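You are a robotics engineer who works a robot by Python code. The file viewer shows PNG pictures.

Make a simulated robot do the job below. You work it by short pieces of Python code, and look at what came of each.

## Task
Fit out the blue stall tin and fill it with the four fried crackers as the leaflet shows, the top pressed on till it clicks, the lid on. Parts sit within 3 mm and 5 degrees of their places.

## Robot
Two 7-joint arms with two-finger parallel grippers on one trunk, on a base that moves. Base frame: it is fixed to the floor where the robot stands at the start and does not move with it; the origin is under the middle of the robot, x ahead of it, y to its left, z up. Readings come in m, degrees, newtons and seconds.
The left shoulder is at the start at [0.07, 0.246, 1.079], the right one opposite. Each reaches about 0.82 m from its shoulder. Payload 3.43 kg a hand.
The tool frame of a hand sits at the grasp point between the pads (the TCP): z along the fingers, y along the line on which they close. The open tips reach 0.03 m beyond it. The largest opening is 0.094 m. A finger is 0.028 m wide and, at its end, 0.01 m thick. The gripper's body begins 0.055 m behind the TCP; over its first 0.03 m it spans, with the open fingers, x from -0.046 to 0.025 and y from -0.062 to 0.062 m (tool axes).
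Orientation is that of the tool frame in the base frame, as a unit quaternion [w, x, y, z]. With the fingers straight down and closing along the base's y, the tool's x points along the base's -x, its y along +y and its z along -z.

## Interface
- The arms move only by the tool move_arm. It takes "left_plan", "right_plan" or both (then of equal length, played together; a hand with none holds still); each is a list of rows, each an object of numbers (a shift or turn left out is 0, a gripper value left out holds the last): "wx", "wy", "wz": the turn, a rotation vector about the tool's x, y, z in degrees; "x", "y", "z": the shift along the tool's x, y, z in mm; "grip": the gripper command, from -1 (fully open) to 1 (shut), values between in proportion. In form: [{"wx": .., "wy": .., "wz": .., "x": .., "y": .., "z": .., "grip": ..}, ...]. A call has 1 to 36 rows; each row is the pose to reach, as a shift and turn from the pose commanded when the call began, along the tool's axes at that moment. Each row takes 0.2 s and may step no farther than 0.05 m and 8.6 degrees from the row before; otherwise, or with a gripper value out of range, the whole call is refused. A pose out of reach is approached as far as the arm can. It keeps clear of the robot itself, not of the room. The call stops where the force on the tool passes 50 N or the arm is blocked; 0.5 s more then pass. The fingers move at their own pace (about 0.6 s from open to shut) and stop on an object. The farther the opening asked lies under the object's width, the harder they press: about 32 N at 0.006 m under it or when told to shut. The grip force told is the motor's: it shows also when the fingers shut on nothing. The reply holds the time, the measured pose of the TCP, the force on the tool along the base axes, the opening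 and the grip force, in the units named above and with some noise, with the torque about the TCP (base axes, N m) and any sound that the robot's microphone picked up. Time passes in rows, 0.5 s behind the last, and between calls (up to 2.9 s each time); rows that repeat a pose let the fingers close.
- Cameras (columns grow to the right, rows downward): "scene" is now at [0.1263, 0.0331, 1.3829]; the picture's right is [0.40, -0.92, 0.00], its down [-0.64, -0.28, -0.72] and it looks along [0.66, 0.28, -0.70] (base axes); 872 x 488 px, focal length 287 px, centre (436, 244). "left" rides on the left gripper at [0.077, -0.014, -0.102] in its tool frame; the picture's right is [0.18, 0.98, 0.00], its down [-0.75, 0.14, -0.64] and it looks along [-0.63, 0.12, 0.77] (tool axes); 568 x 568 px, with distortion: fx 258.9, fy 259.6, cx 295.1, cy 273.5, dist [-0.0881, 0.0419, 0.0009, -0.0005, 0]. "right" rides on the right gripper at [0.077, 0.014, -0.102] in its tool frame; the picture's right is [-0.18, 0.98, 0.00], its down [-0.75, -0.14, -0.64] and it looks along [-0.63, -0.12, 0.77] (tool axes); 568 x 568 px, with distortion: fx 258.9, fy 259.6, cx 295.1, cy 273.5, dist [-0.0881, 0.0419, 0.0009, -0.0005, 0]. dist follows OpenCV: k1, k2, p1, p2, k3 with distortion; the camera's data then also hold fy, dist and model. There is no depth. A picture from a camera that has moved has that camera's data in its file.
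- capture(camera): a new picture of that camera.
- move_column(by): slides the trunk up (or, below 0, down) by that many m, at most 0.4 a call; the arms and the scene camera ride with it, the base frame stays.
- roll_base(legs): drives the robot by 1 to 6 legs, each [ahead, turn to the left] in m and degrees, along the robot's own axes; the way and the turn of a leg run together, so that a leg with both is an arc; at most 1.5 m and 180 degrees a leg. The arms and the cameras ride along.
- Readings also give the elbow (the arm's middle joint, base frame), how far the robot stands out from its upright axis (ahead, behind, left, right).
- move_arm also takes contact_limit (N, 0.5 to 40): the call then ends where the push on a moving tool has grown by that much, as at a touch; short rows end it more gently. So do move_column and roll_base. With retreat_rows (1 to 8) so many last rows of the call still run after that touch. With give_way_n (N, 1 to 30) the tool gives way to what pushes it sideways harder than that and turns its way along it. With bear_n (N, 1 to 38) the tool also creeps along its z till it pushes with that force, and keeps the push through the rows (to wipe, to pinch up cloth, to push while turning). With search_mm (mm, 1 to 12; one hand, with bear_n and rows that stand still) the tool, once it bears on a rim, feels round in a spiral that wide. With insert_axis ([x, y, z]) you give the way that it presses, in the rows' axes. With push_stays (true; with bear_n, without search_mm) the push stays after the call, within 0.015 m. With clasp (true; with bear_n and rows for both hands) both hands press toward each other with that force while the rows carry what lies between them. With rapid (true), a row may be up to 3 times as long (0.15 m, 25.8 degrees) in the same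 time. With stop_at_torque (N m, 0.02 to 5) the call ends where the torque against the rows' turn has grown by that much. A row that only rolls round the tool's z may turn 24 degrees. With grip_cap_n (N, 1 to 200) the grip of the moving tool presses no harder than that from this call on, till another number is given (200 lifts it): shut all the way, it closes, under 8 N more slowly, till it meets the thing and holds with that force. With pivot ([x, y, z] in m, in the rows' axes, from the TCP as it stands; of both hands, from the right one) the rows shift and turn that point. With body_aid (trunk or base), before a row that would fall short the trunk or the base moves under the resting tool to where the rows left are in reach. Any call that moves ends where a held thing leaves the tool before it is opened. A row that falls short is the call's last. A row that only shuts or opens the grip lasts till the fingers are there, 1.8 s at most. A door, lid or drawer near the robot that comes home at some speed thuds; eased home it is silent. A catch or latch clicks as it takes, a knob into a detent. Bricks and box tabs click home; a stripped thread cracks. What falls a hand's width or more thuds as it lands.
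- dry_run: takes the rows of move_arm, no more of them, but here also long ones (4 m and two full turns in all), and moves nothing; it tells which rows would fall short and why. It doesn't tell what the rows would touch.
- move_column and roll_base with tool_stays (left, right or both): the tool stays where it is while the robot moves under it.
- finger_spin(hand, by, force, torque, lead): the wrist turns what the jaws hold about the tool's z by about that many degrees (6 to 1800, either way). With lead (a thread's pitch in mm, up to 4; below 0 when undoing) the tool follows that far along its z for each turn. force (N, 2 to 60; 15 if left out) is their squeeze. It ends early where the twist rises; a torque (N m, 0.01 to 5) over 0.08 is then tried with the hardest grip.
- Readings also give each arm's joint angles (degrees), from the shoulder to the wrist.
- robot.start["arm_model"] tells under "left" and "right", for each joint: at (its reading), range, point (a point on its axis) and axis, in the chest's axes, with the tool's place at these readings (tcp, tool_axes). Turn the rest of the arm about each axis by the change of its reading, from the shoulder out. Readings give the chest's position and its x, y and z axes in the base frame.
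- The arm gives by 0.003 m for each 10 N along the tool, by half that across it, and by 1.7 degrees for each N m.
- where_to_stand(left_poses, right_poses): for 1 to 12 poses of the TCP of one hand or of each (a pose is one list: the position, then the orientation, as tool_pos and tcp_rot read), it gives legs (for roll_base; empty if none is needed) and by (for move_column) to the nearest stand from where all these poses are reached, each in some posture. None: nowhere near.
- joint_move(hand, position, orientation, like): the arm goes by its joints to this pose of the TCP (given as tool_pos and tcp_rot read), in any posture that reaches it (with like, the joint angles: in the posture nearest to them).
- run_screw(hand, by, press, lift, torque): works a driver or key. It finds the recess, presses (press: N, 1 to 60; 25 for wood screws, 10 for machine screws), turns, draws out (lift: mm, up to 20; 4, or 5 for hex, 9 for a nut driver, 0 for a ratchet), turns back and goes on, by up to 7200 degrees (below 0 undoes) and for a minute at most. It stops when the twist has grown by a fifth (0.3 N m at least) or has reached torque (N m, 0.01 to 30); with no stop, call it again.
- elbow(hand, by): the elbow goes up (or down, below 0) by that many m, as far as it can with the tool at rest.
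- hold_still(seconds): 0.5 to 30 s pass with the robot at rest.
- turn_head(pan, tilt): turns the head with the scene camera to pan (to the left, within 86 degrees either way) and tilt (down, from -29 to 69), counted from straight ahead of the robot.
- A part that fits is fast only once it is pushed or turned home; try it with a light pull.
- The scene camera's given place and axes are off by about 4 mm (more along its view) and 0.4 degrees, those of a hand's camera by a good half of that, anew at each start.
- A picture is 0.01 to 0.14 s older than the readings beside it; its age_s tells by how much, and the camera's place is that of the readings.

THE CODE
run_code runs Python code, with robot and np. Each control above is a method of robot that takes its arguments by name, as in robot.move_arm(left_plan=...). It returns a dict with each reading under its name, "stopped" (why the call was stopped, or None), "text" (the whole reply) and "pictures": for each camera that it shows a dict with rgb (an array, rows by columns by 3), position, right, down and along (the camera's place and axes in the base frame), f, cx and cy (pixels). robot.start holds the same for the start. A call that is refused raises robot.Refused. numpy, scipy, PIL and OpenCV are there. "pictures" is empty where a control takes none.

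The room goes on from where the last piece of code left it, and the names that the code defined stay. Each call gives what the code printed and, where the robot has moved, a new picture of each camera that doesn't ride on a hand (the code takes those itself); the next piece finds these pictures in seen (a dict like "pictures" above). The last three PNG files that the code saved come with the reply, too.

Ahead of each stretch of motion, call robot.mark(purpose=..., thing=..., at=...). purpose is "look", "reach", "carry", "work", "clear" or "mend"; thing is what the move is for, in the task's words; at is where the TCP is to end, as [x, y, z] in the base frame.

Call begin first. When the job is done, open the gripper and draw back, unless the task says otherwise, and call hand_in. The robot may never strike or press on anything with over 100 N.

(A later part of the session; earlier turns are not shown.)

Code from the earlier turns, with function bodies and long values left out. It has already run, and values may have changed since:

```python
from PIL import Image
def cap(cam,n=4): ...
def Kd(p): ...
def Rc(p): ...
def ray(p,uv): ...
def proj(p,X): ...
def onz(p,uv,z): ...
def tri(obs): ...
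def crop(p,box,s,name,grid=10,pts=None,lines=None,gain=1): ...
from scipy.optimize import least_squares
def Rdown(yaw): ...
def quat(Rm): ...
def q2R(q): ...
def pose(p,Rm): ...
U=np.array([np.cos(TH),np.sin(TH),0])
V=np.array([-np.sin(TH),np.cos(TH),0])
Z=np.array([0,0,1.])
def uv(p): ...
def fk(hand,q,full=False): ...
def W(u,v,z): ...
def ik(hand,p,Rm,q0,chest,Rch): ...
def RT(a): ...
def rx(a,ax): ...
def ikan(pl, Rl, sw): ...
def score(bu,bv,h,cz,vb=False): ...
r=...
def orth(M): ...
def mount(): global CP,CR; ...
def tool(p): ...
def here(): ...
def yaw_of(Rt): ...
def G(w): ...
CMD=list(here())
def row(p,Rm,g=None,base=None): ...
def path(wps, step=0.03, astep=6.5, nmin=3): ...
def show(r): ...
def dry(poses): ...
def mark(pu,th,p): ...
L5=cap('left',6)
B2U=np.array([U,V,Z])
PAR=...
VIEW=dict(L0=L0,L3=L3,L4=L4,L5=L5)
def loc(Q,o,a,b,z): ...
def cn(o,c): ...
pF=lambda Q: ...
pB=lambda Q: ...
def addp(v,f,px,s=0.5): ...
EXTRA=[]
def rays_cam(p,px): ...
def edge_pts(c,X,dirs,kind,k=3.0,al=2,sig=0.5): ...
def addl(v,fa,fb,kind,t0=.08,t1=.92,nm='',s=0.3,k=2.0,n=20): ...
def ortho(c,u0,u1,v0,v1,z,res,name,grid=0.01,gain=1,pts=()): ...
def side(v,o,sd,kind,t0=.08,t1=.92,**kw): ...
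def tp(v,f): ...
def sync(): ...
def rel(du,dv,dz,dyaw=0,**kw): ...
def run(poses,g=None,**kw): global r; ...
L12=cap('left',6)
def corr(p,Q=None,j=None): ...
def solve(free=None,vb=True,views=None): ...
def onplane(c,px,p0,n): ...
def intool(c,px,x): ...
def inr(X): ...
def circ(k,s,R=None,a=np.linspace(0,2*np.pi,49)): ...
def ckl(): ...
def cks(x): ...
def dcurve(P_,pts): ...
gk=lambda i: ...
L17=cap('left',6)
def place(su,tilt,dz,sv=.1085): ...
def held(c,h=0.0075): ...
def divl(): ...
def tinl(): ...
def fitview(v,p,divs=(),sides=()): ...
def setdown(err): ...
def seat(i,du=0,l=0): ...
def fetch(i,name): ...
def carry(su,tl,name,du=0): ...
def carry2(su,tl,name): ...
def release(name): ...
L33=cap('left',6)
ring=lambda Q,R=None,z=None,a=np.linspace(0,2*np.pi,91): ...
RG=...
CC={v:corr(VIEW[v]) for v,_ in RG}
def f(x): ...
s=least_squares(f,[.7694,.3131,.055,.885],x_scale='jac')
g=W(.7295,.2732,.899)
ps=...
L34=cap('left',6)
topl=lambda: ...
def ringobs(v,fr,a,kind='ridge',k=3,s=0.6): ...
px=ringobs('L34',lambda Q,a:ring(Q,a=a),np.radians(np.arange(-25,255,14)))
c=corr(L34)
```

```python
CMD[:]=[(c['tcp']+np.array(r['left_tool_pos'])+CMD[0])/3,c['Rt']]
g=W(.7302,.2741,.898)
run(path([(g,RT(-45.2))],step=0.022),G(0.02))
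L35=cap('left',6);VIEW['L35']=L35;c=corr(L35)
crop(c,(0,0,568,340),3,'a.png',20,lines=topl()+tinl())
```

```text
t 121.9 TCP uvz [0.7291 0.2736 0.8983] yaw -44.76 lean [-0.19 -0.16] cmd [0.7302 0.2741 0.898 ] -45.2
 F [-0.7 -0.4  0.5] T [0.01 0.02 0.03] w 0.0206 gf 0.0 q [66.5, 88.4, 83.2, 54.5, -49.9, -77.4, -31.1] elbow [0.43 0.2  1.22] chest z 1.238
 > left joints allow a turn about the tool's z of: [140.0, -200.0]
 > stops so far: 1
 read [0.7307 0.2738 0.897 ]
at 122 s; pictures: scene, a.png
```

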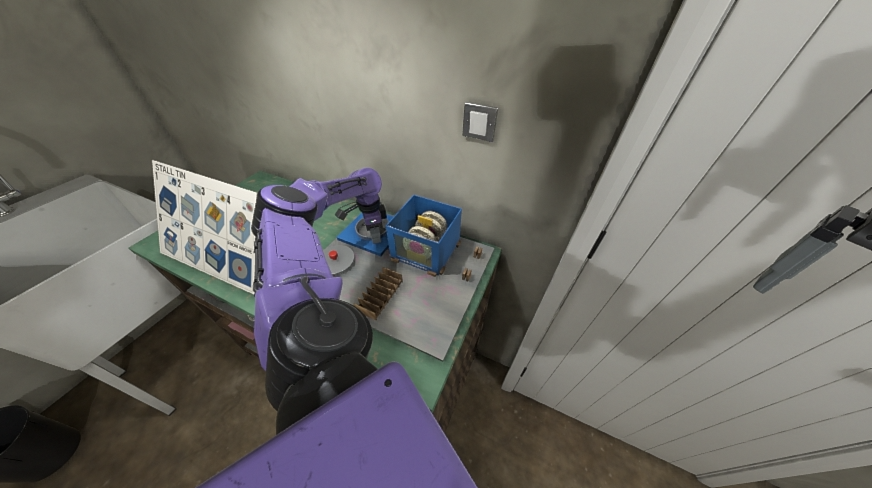

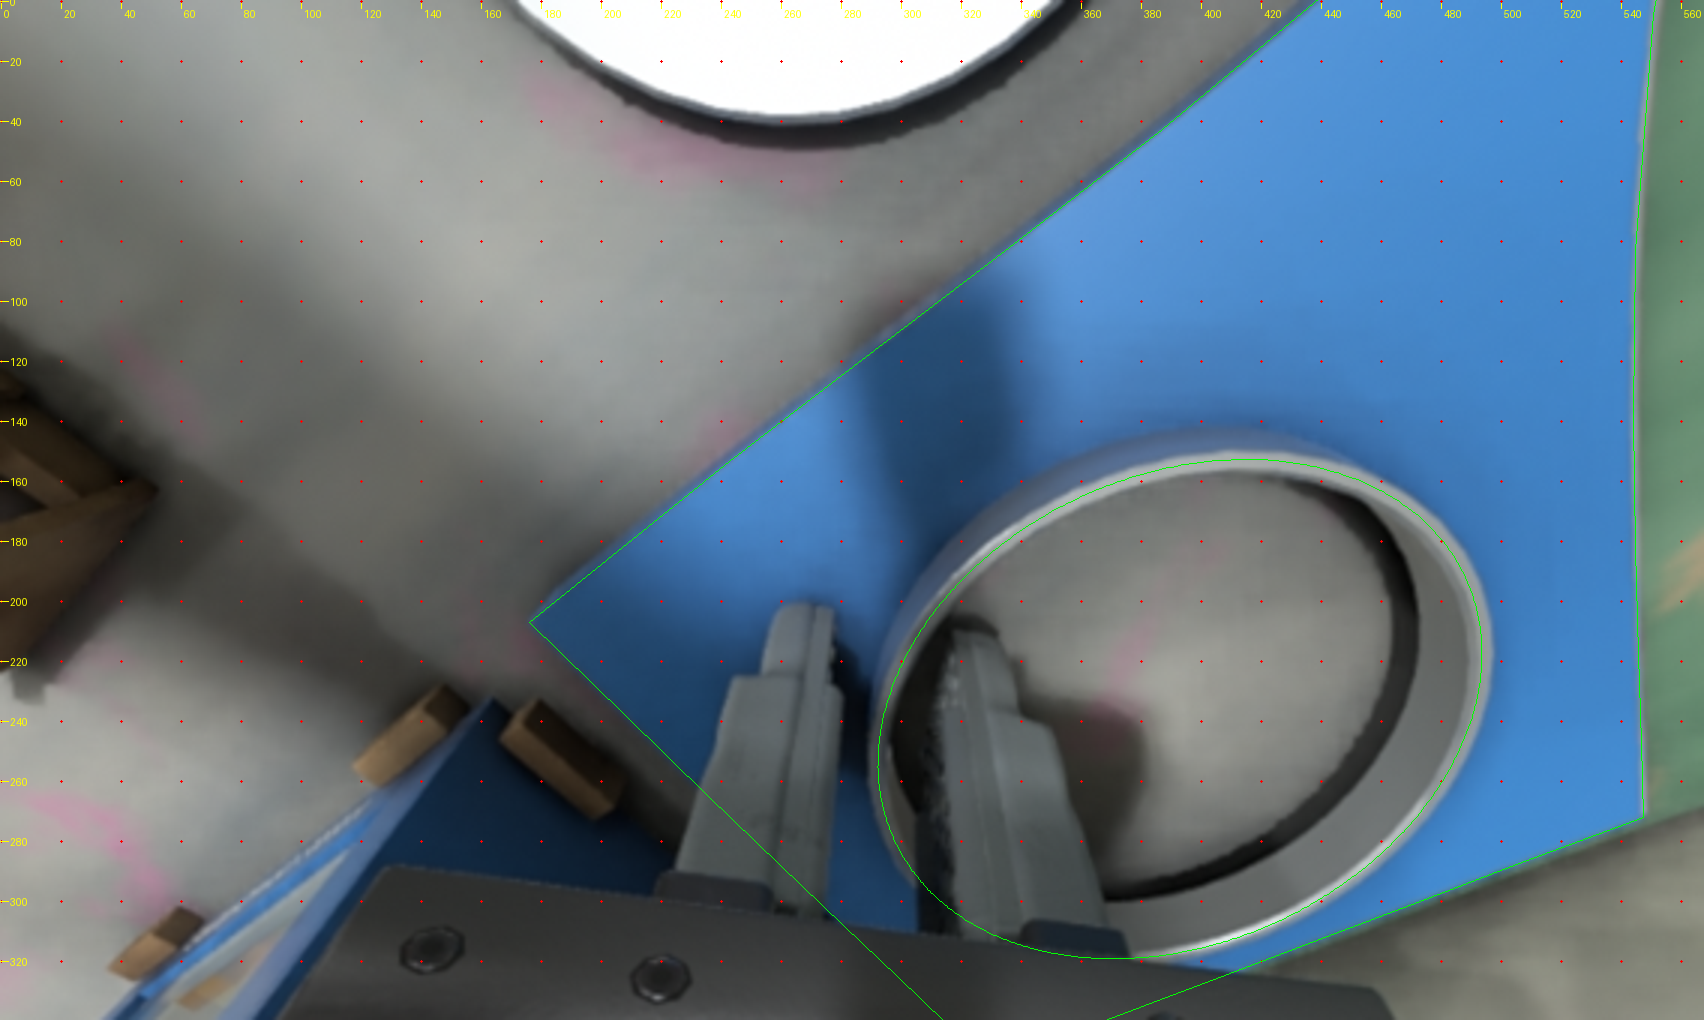

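```python
run([tuple(CMD)],1,grip_cap_n=200)
L36=cap('left',6);VIEW['L36']=L36;c=corr(L36)
crop(c,(0,0,568,340),3,'a.png',20,lines=topl()+tinl())
```

```text
t 123.3 TCP uvz [0.7289 0.2732 0.8983] yaw -44.79 lean [-0.12 -0.13] cmd [0.7302 0.2741 0.898 ] -45.2
 F [ 0.6 -0.1  3. ] T [ 0.   -0.04  0.  ] w 0.0038 gf 32.3 q [66.5, 88.3, 83.2, 54.4, -49.8, -77.3, -31.2] elbow [0.43 0.2  1.22] chest z 1.238
 > left_mean force: [0.34, 0.09, 0.82]
 > right_mean force: [0.09, 0.11, 0.06]
 > left joints allow a turn about the tool's z of: [140.0, -200.0]
 > stops so far: 1
 read [0.7306 0.2734 0.8971]
at 123 s; pictures: scene, a.png
```

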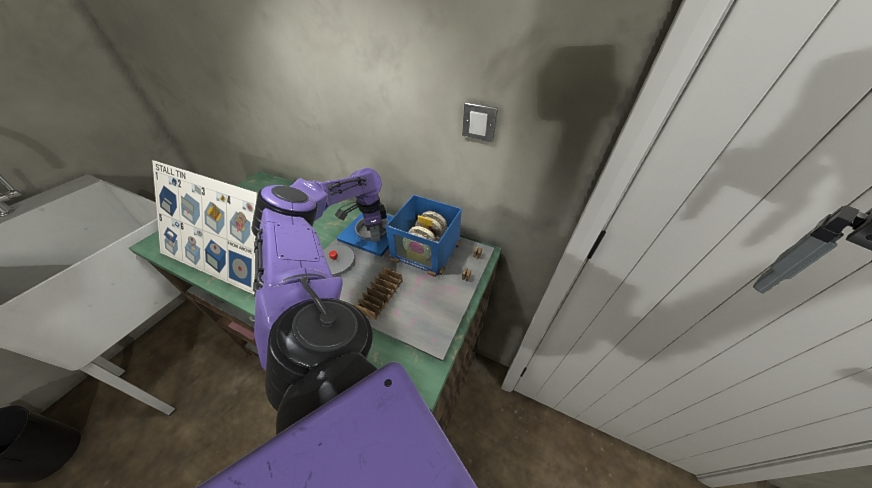

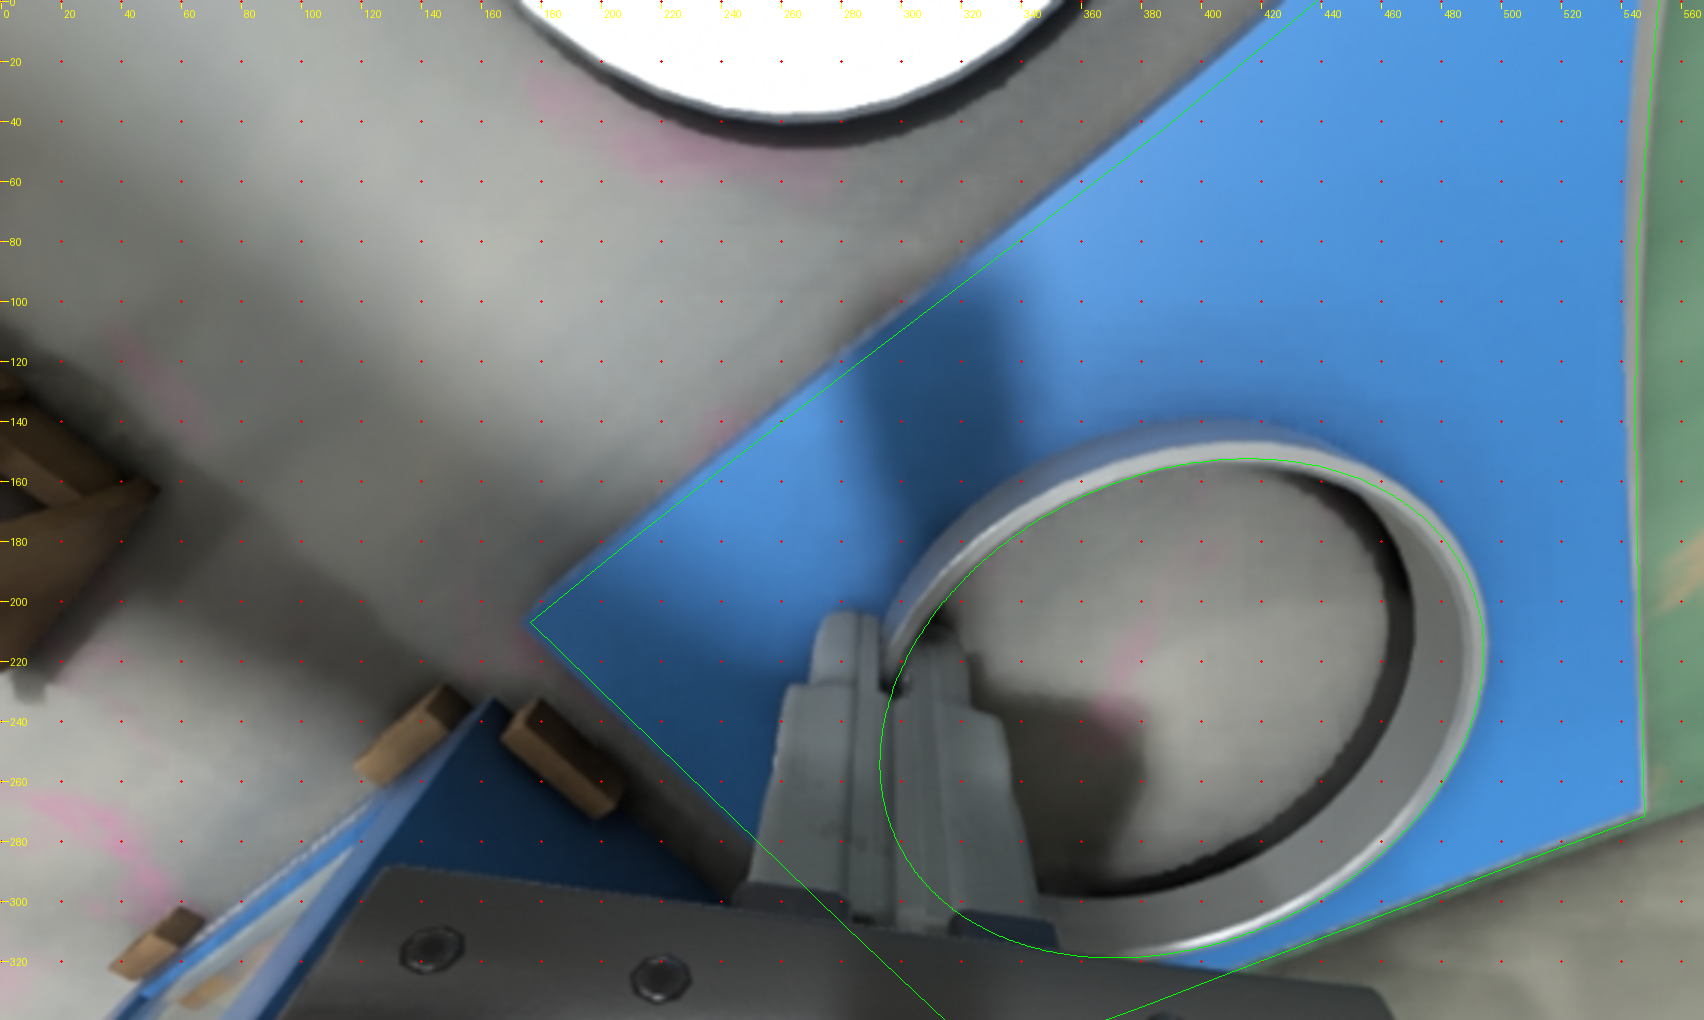

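```python
g=CMD[0].copy();mark('carry','blue top',W(.7355,.069,1.026))
ps=path([(g+Z*.07,CMD[1]),(g+W(0,-.008,.15),CMD[1]),(W(.733,.19,1.074),RT(-45.5)),(W(.7355,.069,1.054),RT(-45.8))],step=0.026)
dry(ps);print(np.array([uv(p)+np.array([0,.0397-.0888,-.047]) for p,_ in ps]).round(3))
run(ps)
L37=cap('left',6);VIEW['L37']=L37;c=corr(L37);S37=cap('scene',4)
crop(c,(0,0,568,340),3,'a.png',20,lines=tinl())
crop(S37,(370,160,500,290),8,'c.png',10)
```

```text
every row is in reach
[[0.73  0.225 0.86 ]
 [0.73  0.225 0.877]
 [0.73  0.225 0.902]
 [0.73  0.225 0.928]
 [0.73  0.224 0.953]
 [0.73  0.221 0.978]
 [0.73  0.216 1.003]
 [0.731 0.194 1.016]
 [0.732 0.17  1.023]
 [0.733 0.145 1.027]
 [0.734 0.119 1.027]
 [0.734 0.094 1.025]
 [0.735 0.069 1.022]
 [0.735 0.044 1.016]
 [0.735 0.028 1.01 ]
 [0.735 0.02  1.007]]
t 126.8 TCP uvz [0.7374 0.0695 1.0541] yaw -45.67 lean [-0.32 -0.15] cmd [0.7355 0.069  1.054 ] -45.8
 F [ 0.1  0.4 -1.2] T [-0.05  0.05 -0.01] w 0.0038 gf 32.1 q [83.0, 89.3, 98.2, 88.0, -53.6, -111.4, 19.1] elbow [0.43 0.2  1.24] chest z 1.238
 > left joints allow a turn about the tool's z of: [190.0, -150.0]
 > stops so far: 1
 read [0.7374 0.0699 1.0552]
at 127 s; pictures: scene, a.png, c.png
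```

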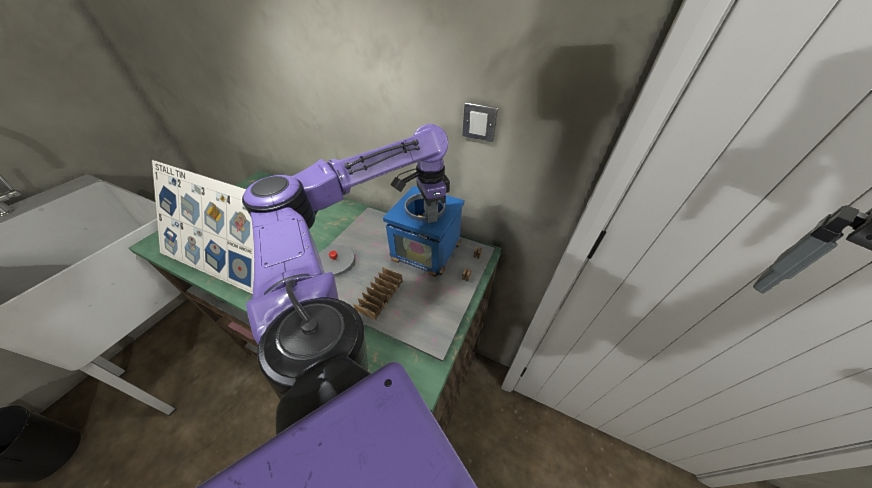

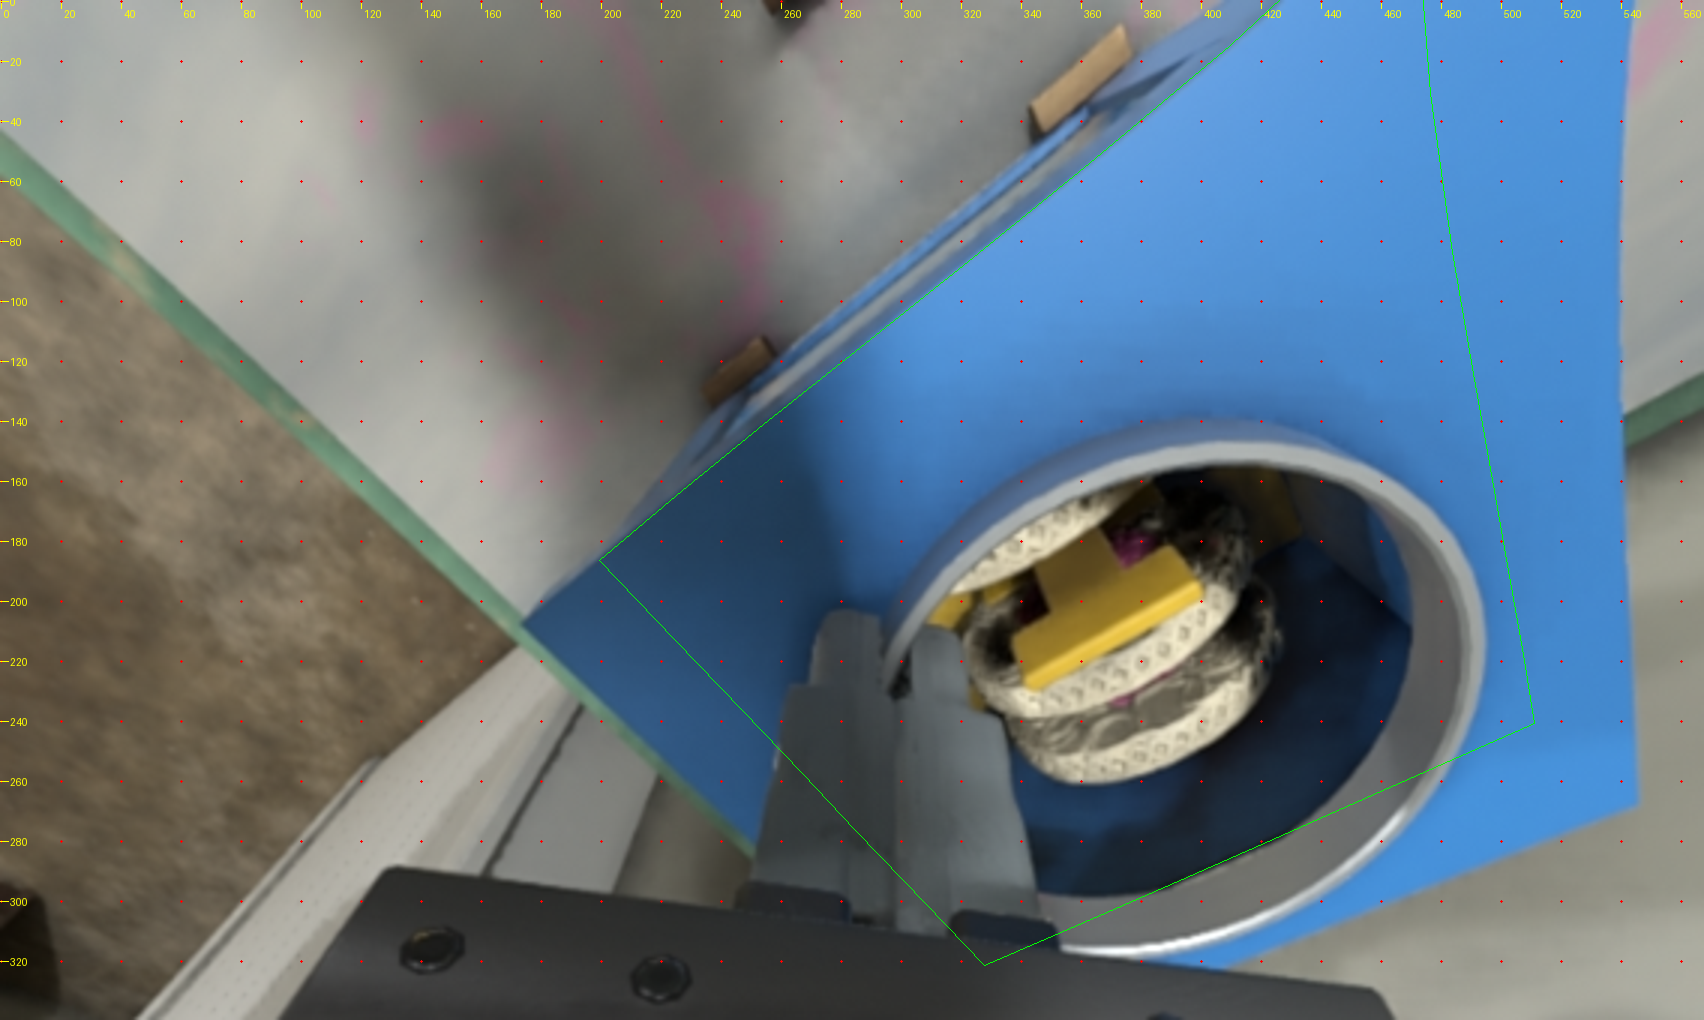

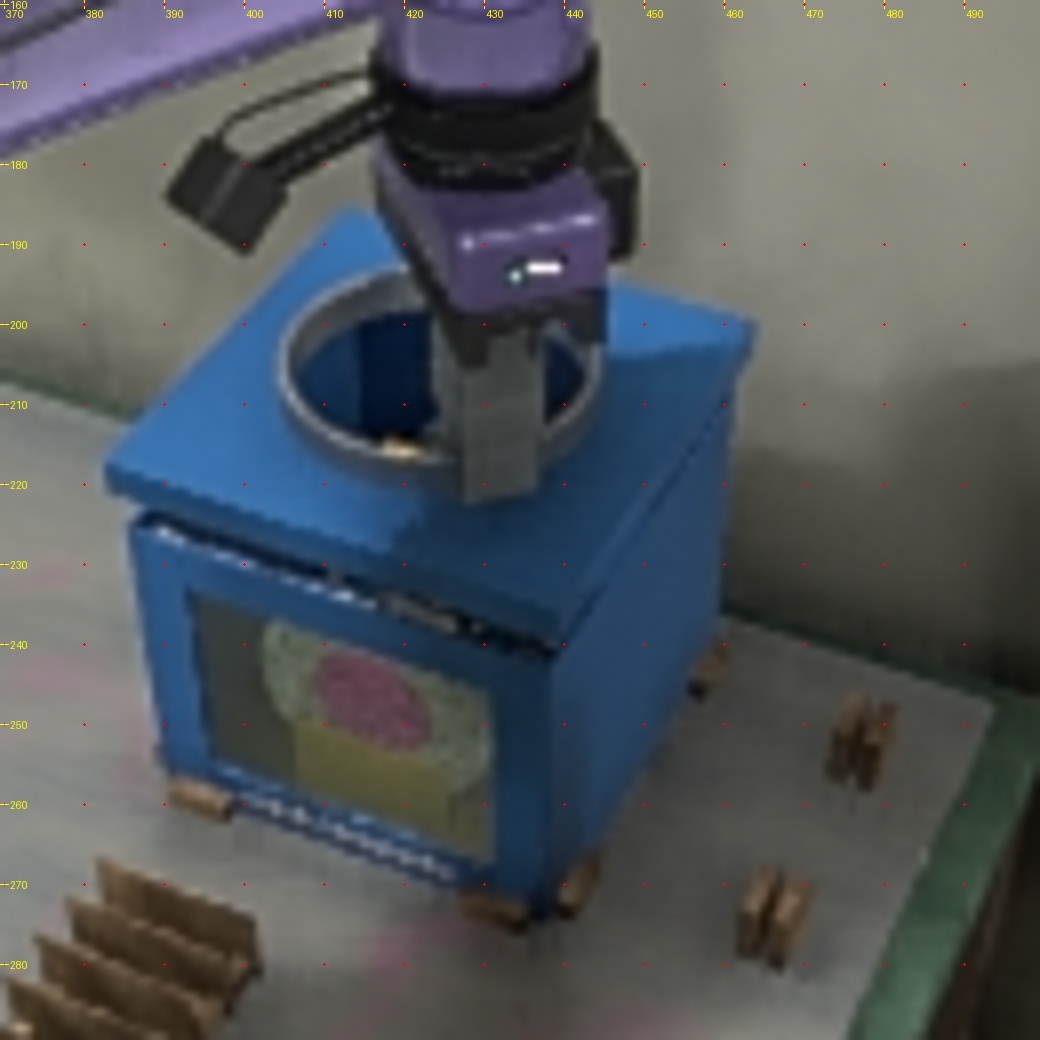

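```python
X,e=tri([(corr(L17),(392,139.5)),(corr(L12),(294.3,60.3)),(corr(L34),(183,187.3)),(corr(L5),(470.5,109))]);print(uv(X),e)
zc=X[2]
ims=[ortho(corr(VIEW[v]),.675,.70,.015,.2,zc,0.00012,None,0.005) for v in('L37','L12','L9','L6','L34')]
Image.fromarray(np.vstack(ims)).save('a.png')
ims=[ortho(corr(VIEW[v]),.765,.79,.075,.145,.9837,0.0001,None,0.005) for v in('L37','L32','L31')]
Image.fromarray(np.vstack(ims)).save('b.png')
def fit_top(c,x0,vb=True):
    a=PAR['oa'];hs=0.0159;hc=PAR['cz']-PAR['oz']
    def T(x,P_): return W(*x[:3])+np.array(P_,float).reshape(-1,3)@(B2U.T@rx(np.radians(x[3]),[0,0,1])@rx(np.radians(x[4]),[1,0,0])@rx(np.radians(x[5]),[0,1,0])).T
    segs=[((-a,-a,-hs),(-a,a,-hs),.01,.09),((-a,-a,0),(-a,a,0),.5,.8),((-a,a,0),(a,a,0),.22,.95),((a,-a,0),(a,a,0),.5,.97),((-a,-a,0),(a,-a,0),.02,.3)]
    x=np.array(x0,float);aa=np.linspace(0,2*np.pi,121);rg=lambda a_,R:np.c_[R*np.cos(a_),R*np.sin(a_),np.full(len(a_),hc)]
    for k in (6,3,2):
        obs=[]
        for A,B,t0,t1 in segs:
            P_=T(x,[A,B]);X=P_[0]+np.linspace(t0,t1,14)[:,None]*(P_[1]-P_[0]);obs.append(edge_pts(c,X,(P_[1]-P_[0])/(2*a),'step',k))
        a_=np.radians(np.arange(-15,150,8));X=T(x,rg(a_,.0585));D=T(x,rg(a_+1e-3,.0585))-X;ro=edge_pts(c,X,D/np.linalg.norm(D,axis=1)[:,None],'yb',k,al=1)
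        def f(x,sp=False):
            o=[np.array(dcurve(proj(c,T(x,np.linspace(np.array(A)*(1-t0+.02)+np.array(B)*(t0-.02),np.array(A)*(1-t1-.02)+np.array(B)*(t1+.02),30))),ob)) for (A,B,t0,t1),ob in zip(segs,obs)]+[np.array(dcurve(proj(c,T(x,rg(aa,.0585))),ro))]
            return o if sp else np.concatenate(o)
        x=least_squares(f,x,loss='soft_l1',f_scale=.5,x_scale='jac').x
    if vb: print('top',x,[(len(o),round(float(np.median(o)),2),round(float(o.std()),2)) for o in f(x,True)])
    return x
x35=fit_top(corr(L35),[.7699,.3138,.8667,-.2,0,0]);x36=fit_top(corr(L36),[.7685,.3138,.8667,.4,0,0]);x37=fit_top(corr(L37),[.777,.110,1.0225,-.2,0,0])
```

```text
[0.6805 0.1884 0.8592] [0.96, 1.62, 0.23, 0.46]
top [ 0.7699  0.3137  0.867  -0.1665 -0.0968 -0.1517] [(14, -0.13, 0.15), (14, -0.05, 0.14), (13, 0.52, 0.79), (14, -0.21, 0.09), (12, -0.07, 0.05), (21, 0.41, 0.41)]
top [ 0.768   0.3128  0.867   0.3238 -0.0971 -0.3387] [(14, -0.06, 0.09), (14, -0.02, 0.18), (14, 0.43, 0.7), (14, -0.3, 0.3), (14, -0.09, 0.06), (21, 0.3, 0.3)]
top [ 0.7774  0.1088  1.0217  0.1732 -0.2608  0.3535] [(14, 0.33, 0.15), (14, -0.58, 0.51), (12, 0.71, 0.99), (14, -0.13, 0.25), (14, -0.12, 0.28), (21, 0.19, 0.25)]
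at 127 s; pictures: a.png, b.png
```

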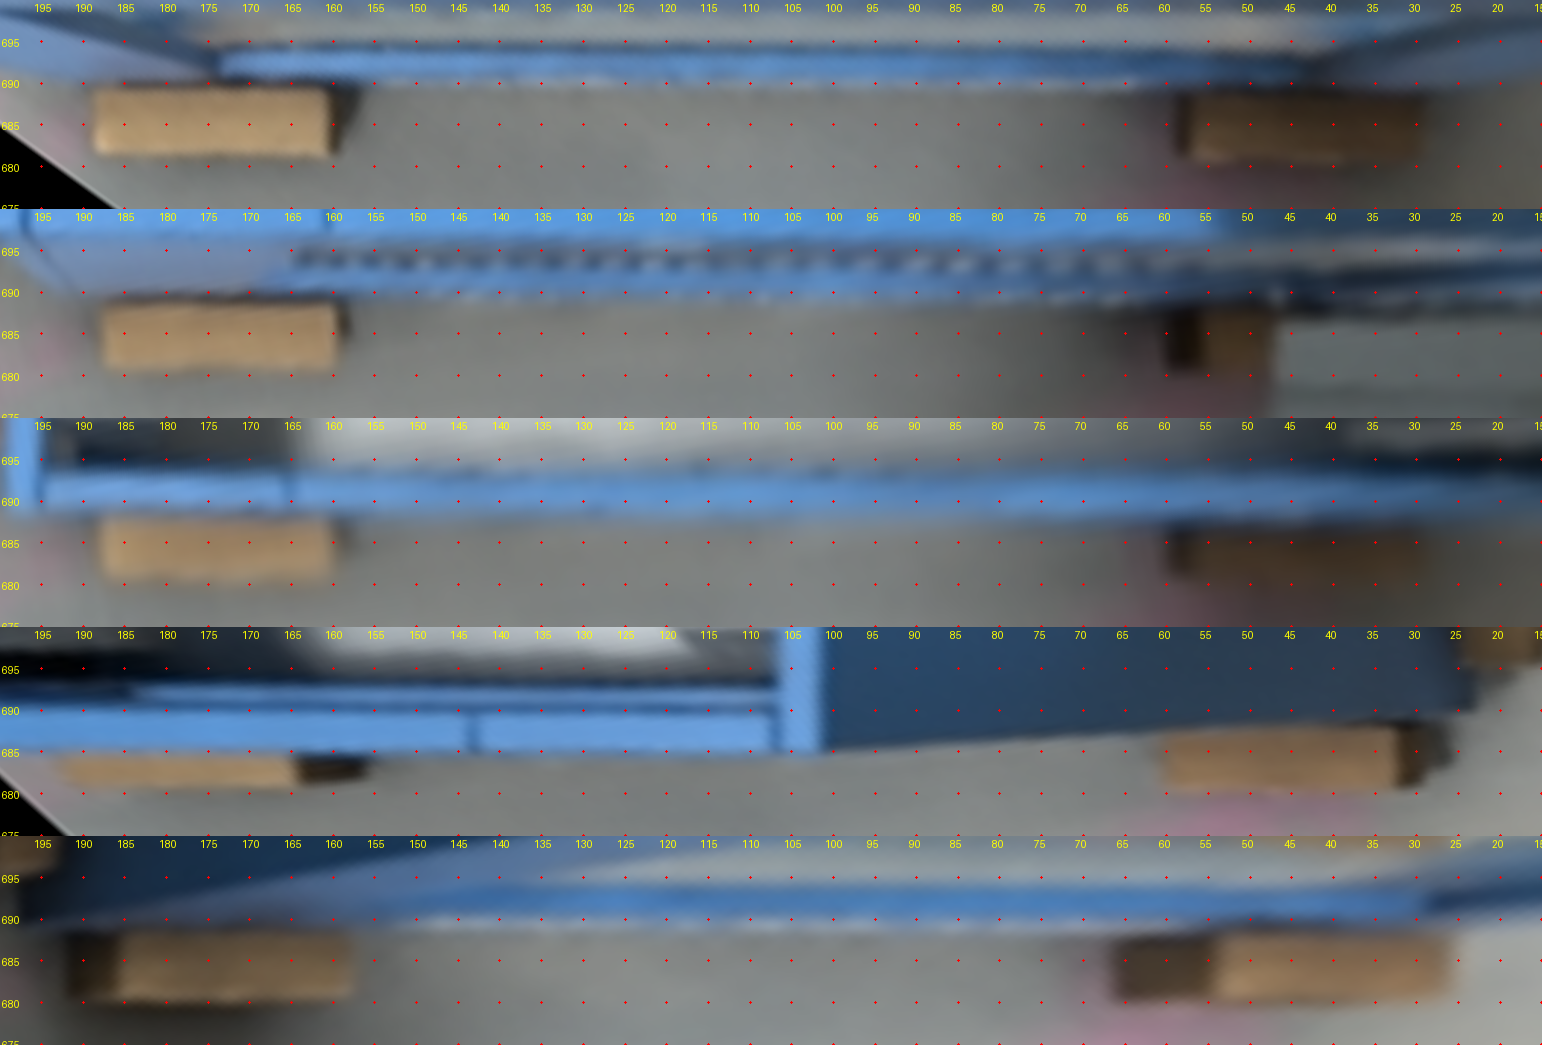

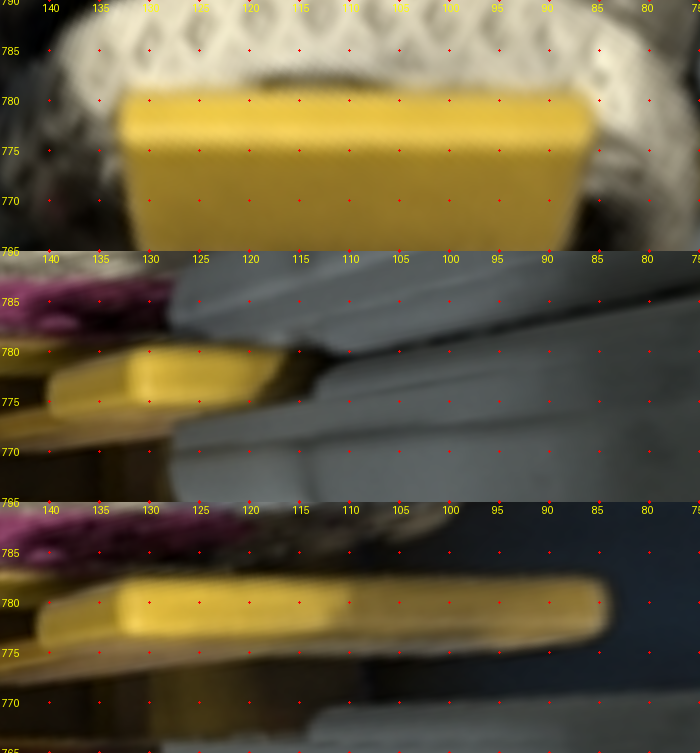

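```python
ce=CMD[0]+W(.040,.0393,-.0324)
dR=rx(np.radians(-.42),Z)@rx(np.radians(.2),U)@rx(np.radians(-.45),V)
Rn=dR@CMD[1];pn=ce+dR@(CMD[0]-ce)+W(-.0025,.0005,0)
ps=[((CMD[0]+pn)/2-Z*.001,orth(CMD[1]+Rn))]+[(pn-Z*d,Rn) for d in np.cumsum([.003,.003,.003]+[.002]*11)]
run(ps,contact_limit=4)
L38=cap('left',6);VIEW['L38']=L38;c=corr(L38);S38=cap('scene',4)
t=uv(c['tcp']);x38=fit_top(c,[t[0]+.0403,t[1]+.039,t[2]-.032,-.2,0,0])
crop(c,(0,0,568,340),3,'a.png',20,lines=tinl())
crop(S38,(370,160,500,290),8,'c.png',10)
```

```text
t 130.4 TCP uvz [0.7329 0.0712 1.0285] yaw -45.94 lean [0.57 0.  ] cmd [0.7325 0.0697 1.028 ] -46.22
 F [ 3.9  0.5 -0.5] T [-0.04  0.02  0.05] w 0.0038 gf 31.7 q [81.5, 90.2, 95.3, 89.6, -57.3, -104.6, 16.2] elbow [0.43 0.21 1.24] chest z 1.2379
 > left joints allow a turn about the tool's z of: [180.0, -150.0]
 > stops so far: 1
 > stopped in row 15 (left hand): the force on the tool changed by as much as was asked; the commanded pose now lies on the row's line, as far along as the tool got
 read [0.7334 0.0699 1.0274]
top [ 0.7737  0.1105  0.9971 -0.1245 -0.0037 -0.8872] [(14, 0.26, 0.11), (14, -0.57, 0.47), (13, 0.56, 0.96), (14, -0.06, 0.21), (14, -0.13, 0.16), (21, 0.32, 0.27)]
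at 130 s; pictures: scene, a.png, c.png
```

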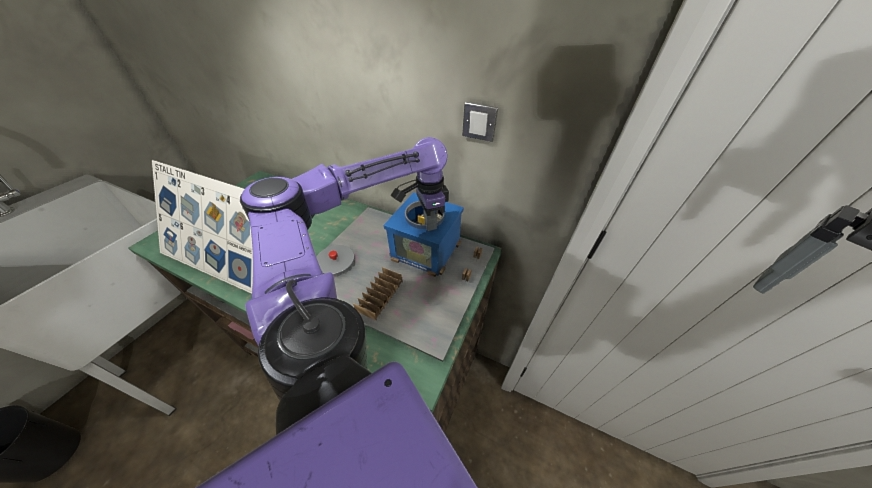

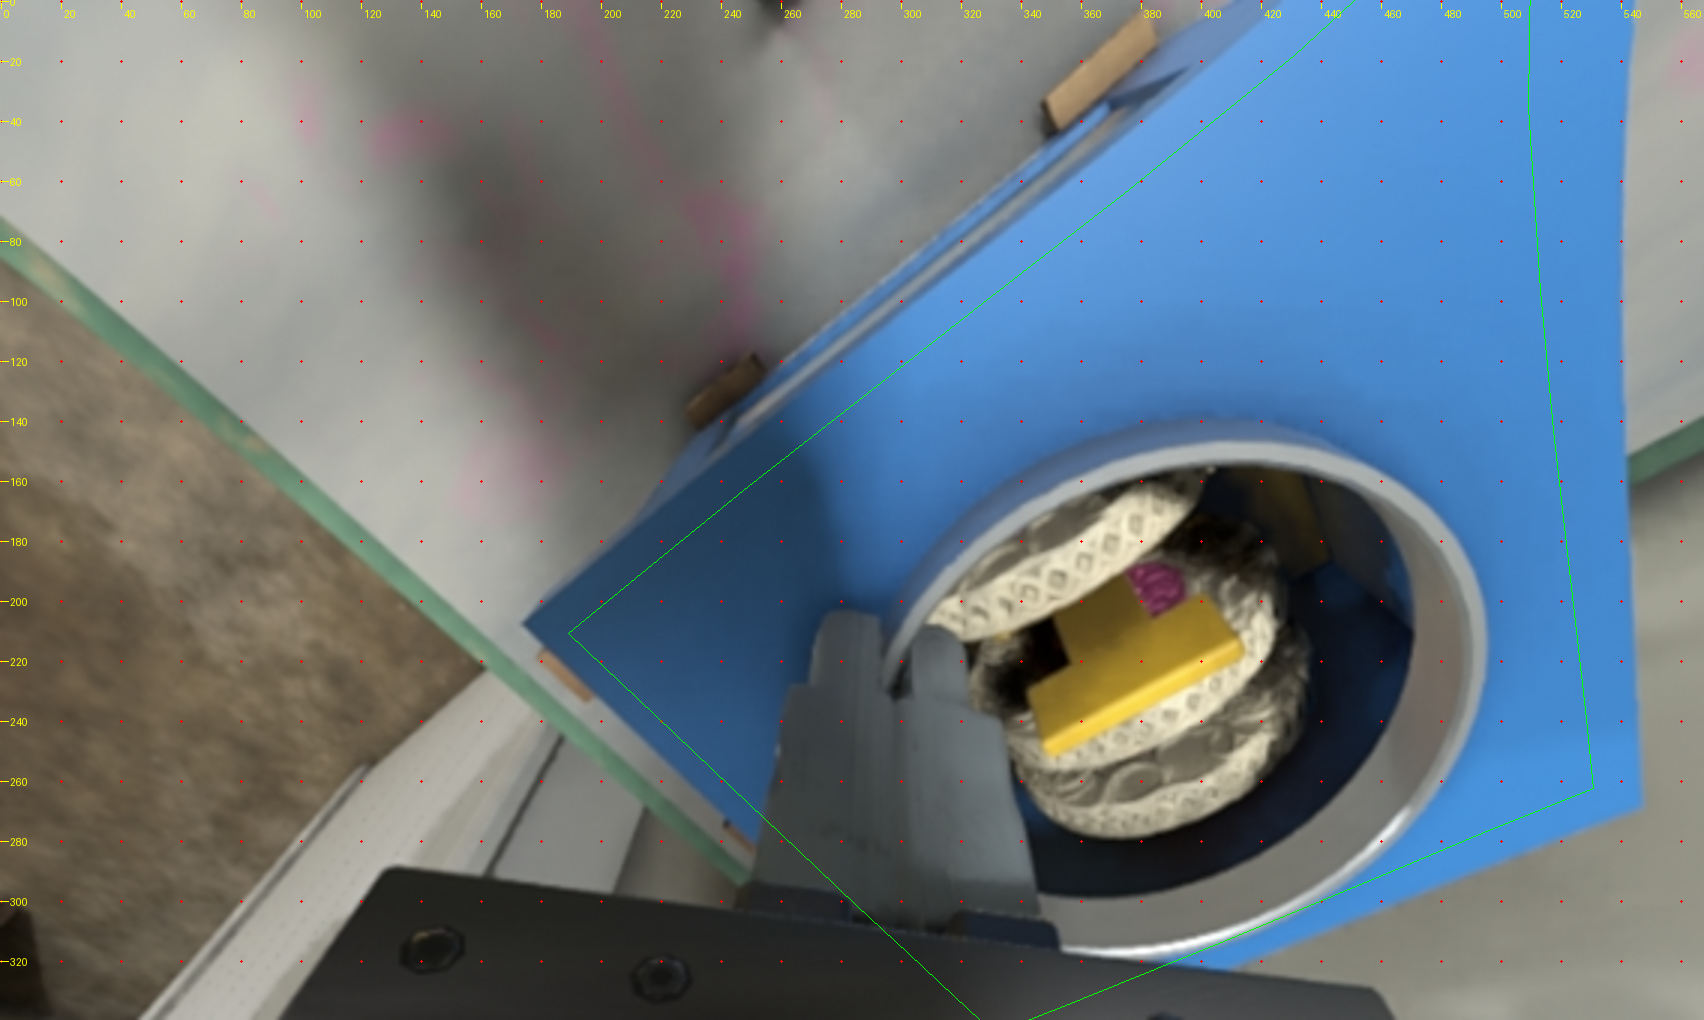

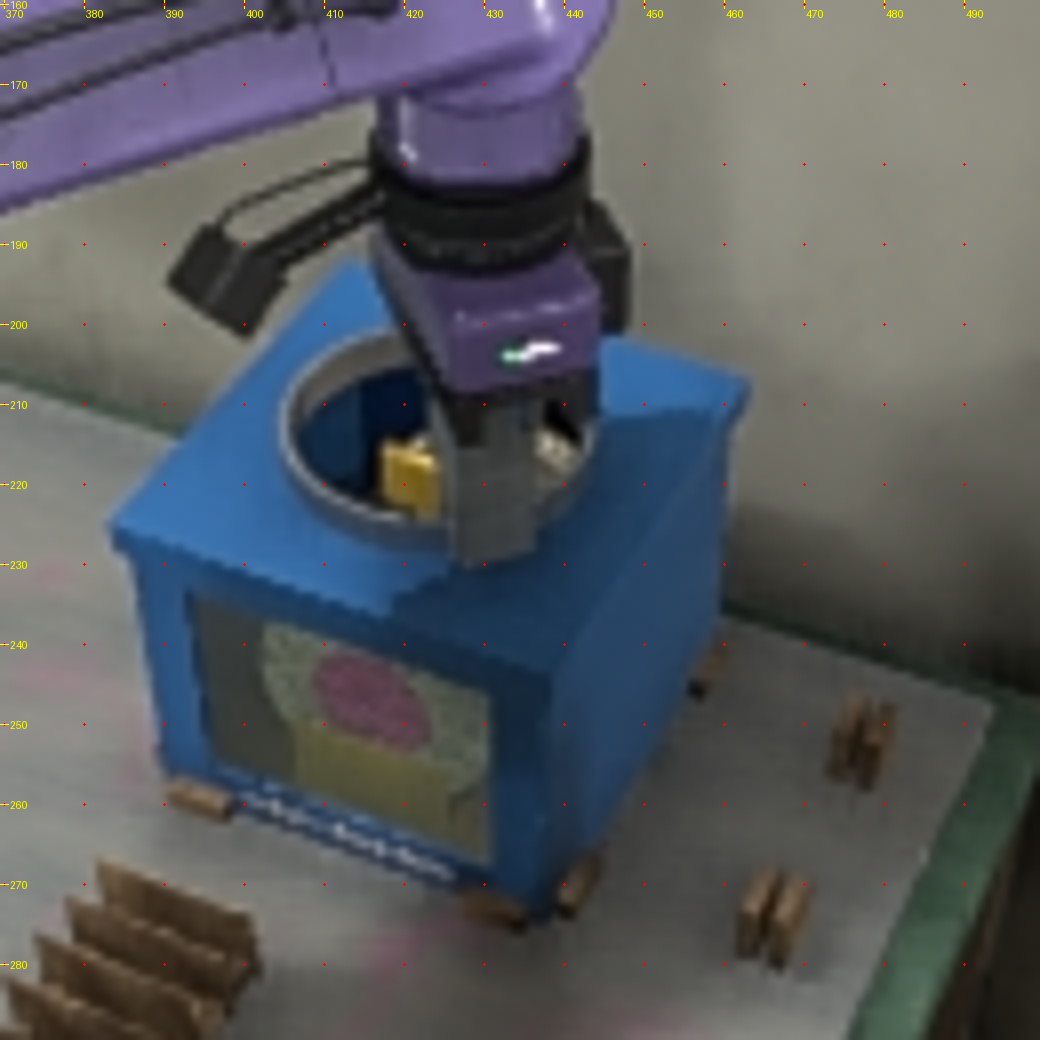

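```python
mark('work','blue top',CMD[0]-Z*.002)
piv=CMD[0]+W(-.04,.039,-.0324)
dR=rx(np.radians(.4),V);Rn=dR@CMD[1];pn=piv+dR@(CMD[0]-piv)+W(.0008,0,0)
ps=[(pn,Rn)]+[(pn-Z*d,Rn) for d in np.arange(1,12)*.001]
run(ps,contact_limit=24)
L39=cap('left',6);VIEW['L39']=L39;c=corr(L39);S39=cap('scene',4)
t=uv(c['tcp']);x39=fit_top(c,[t[0]+.0403,t[1]+.039,t[2]-.032,-.2,0,0])
crop(c,(0,0,568,340),3,'a.png',20,lines=tinl())
```

```text
t 133.0 TCP uvz [0.7348 0.07   1.0265] yaw -45.89 lean [0.26 0.25] cmd [0.7335 0.0697 1.0167] -46.22
 F [ 4.6  3.  21.8] T [0.24 0.19 0.02] w 0.0038 gf 31.9 q [81.5, 89.6, 95.0, 88.5, -57.3, -104.6, 15.7] elbow [0.43 0.2  1.23] chest z 1.2374
 > left joints allow a turn about the tool's z of: [180.0, -150.0]
 > heard: snap
 > stops so far: 1
 read [0.7339 0.0706 1.0277]
top [ 0.7754  0.1094  0.9947 -0.0695  0.0207 -0.2284] [(14, 0.26, 0.13), (14, -0.58, 0.53), (13, 0.68, 1.0), (14, -0.07, 0.26), (14, -0.13, 0.24), (21, 0.28, 0.23)]
at 133 s; pictures: scene, a.png
```

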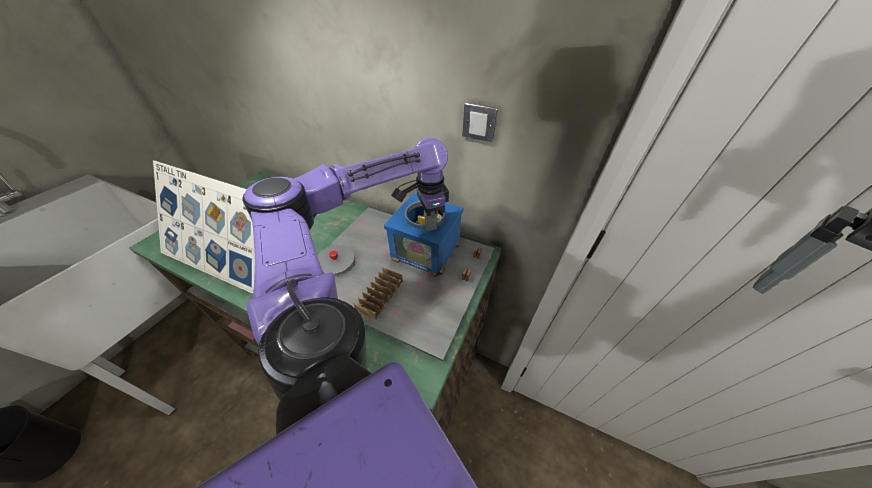

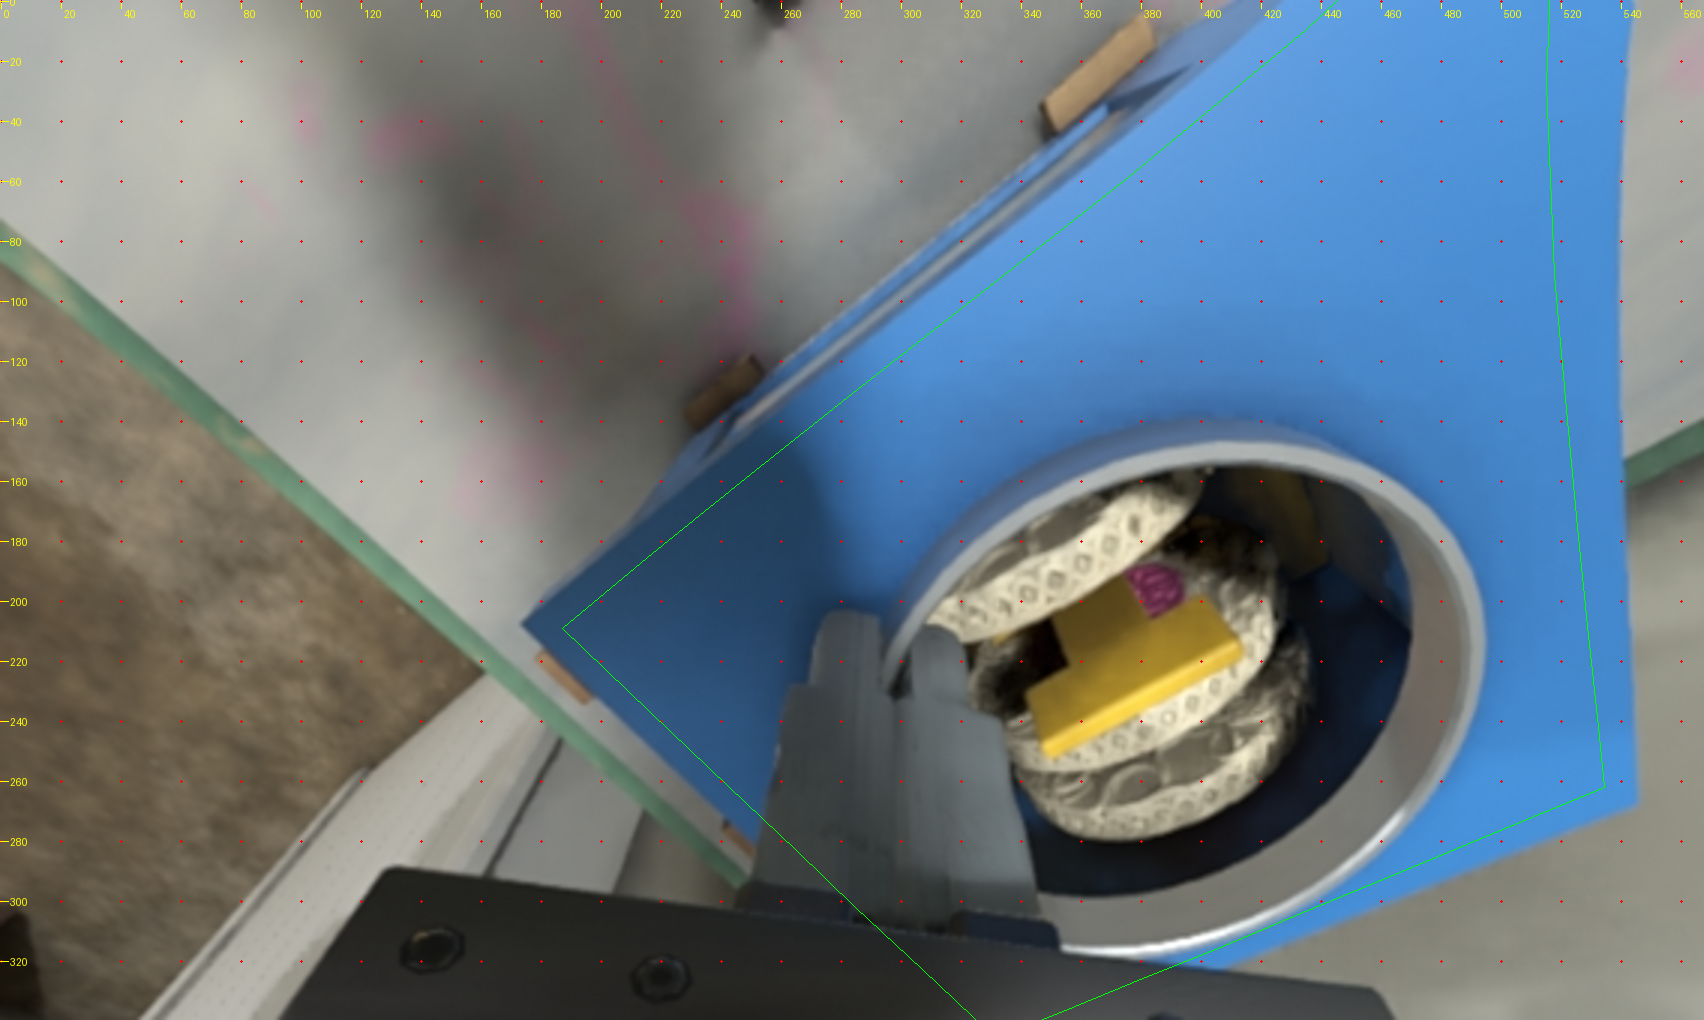

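```python
p0=CMD[0].copy();pn=p0+W(.0005,.0003,0);mark('work','blue top',pn+Z*.012)
run([(p0+Z*.004,CMD[1]),(pn+Z*.008,CMD[1]),(pn+Z*.0108,CMD[1])]+[(pn+Z*.012,CMD[1])]*4)
L40=cap('left',6);VIEW['L40']=L40;c=corr(L40)
t=uv(c['tcp']);x40=fit_top(c,[t[0]+.0403,t[1]+.039,t[2]-.032,-.2,0,0])
# lid from earlier views
LD=[('L0',[(318.3,236),(322,222),(335,210.5),(351,207.5),(366,211),(376,220),(322,249),(335,259),(348,260.7),(361,258)]),('L4',[(564,2),(545,21),(528,44),(518.3,70),(524,87),(540,91.7),(560,85)]),('L34',[(196,2),(215,26),(245,43.5),(275,48.3),(305,41.5),(332,23),(348,2)]),('L35',[(174,2),(200,21),(230,33.5),(265,37.7),(300,31.5),(330,16),(347,2)])]
CC={v:corr(VIEW[v]) for v,_ in LD}
def f(x):
    Q=dict(ou=x[0],ov=x[1],cr=x[2],cz=x[3]);return np.concatenate([dcurve(proj(CC[v],ring(Q)),p) for v,p in LD])
s=least_squares(f,[.595,.345,.06,.868],x_scale='jac',loss='soft_l1');print(s.x,s.fun.round(1));LID=s.x
for z in(.885,.89,.895,.9): print(uv(onz(CC['L0'],(350.5,242.5),z)))
```

```text
t 134.5 TCP uvz [0.7343 0.071  1.0258] yaw -45.91 lean [-0.08 -0.22] cmd [0.734  0.07   1.0287] -46.22
 F [-1.4 -1.4 -4.5] T [ 0.01 -0.    0.05] w 0.0038 gf 32.0 q [82.0, 89.8, 94.9, 88.8, -56.7, -105.0, 16.0] elbow [0.43 0.21 1.24] chest z 1.2376
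 > left_mean force: [-0.87, -1.1, -4.09]
 > right_mean force: [0.28, 0.08, 0.07]
 > left joints allow a turn about the tool's z of: [180.0, -150.0]
 > stops so far: 1
 read [0.7342 0.0709 1.0279]
top [ 0.7746  0.1101  0.9937 -0.1146 -0.17   -0.188 ] [(14, 0.28, 0.11), (14, -0.62, 0.48), (13, 0.68, 1.03), (14, -0.07, 0.22), (14, -0.1, 0.19), (21, 0.31, 0.28)]
[0.6016 0.3462 0.0611 0.865 ] [-0.1  1.4  1.7  0.5 -0.2 -0.5 -0.5 -0.2  0.1  0.7 -0.7 -0.6  0.1  0.8 -0.2  0.6  1.4 -1.2  1.5  1.   0.7  1.   1.4  0.3 -0.5  0.2 -0.  -0.4 -0.3
 -0.6 -1. ]
[0.6031 0.3464 0.885 ]
[0.5999 0.3451 0.89  ]
[0.5966 0.3437 0.895 ]
[0.5934 0.3424 0.9   ]
at 135 s; pictures: scene
```

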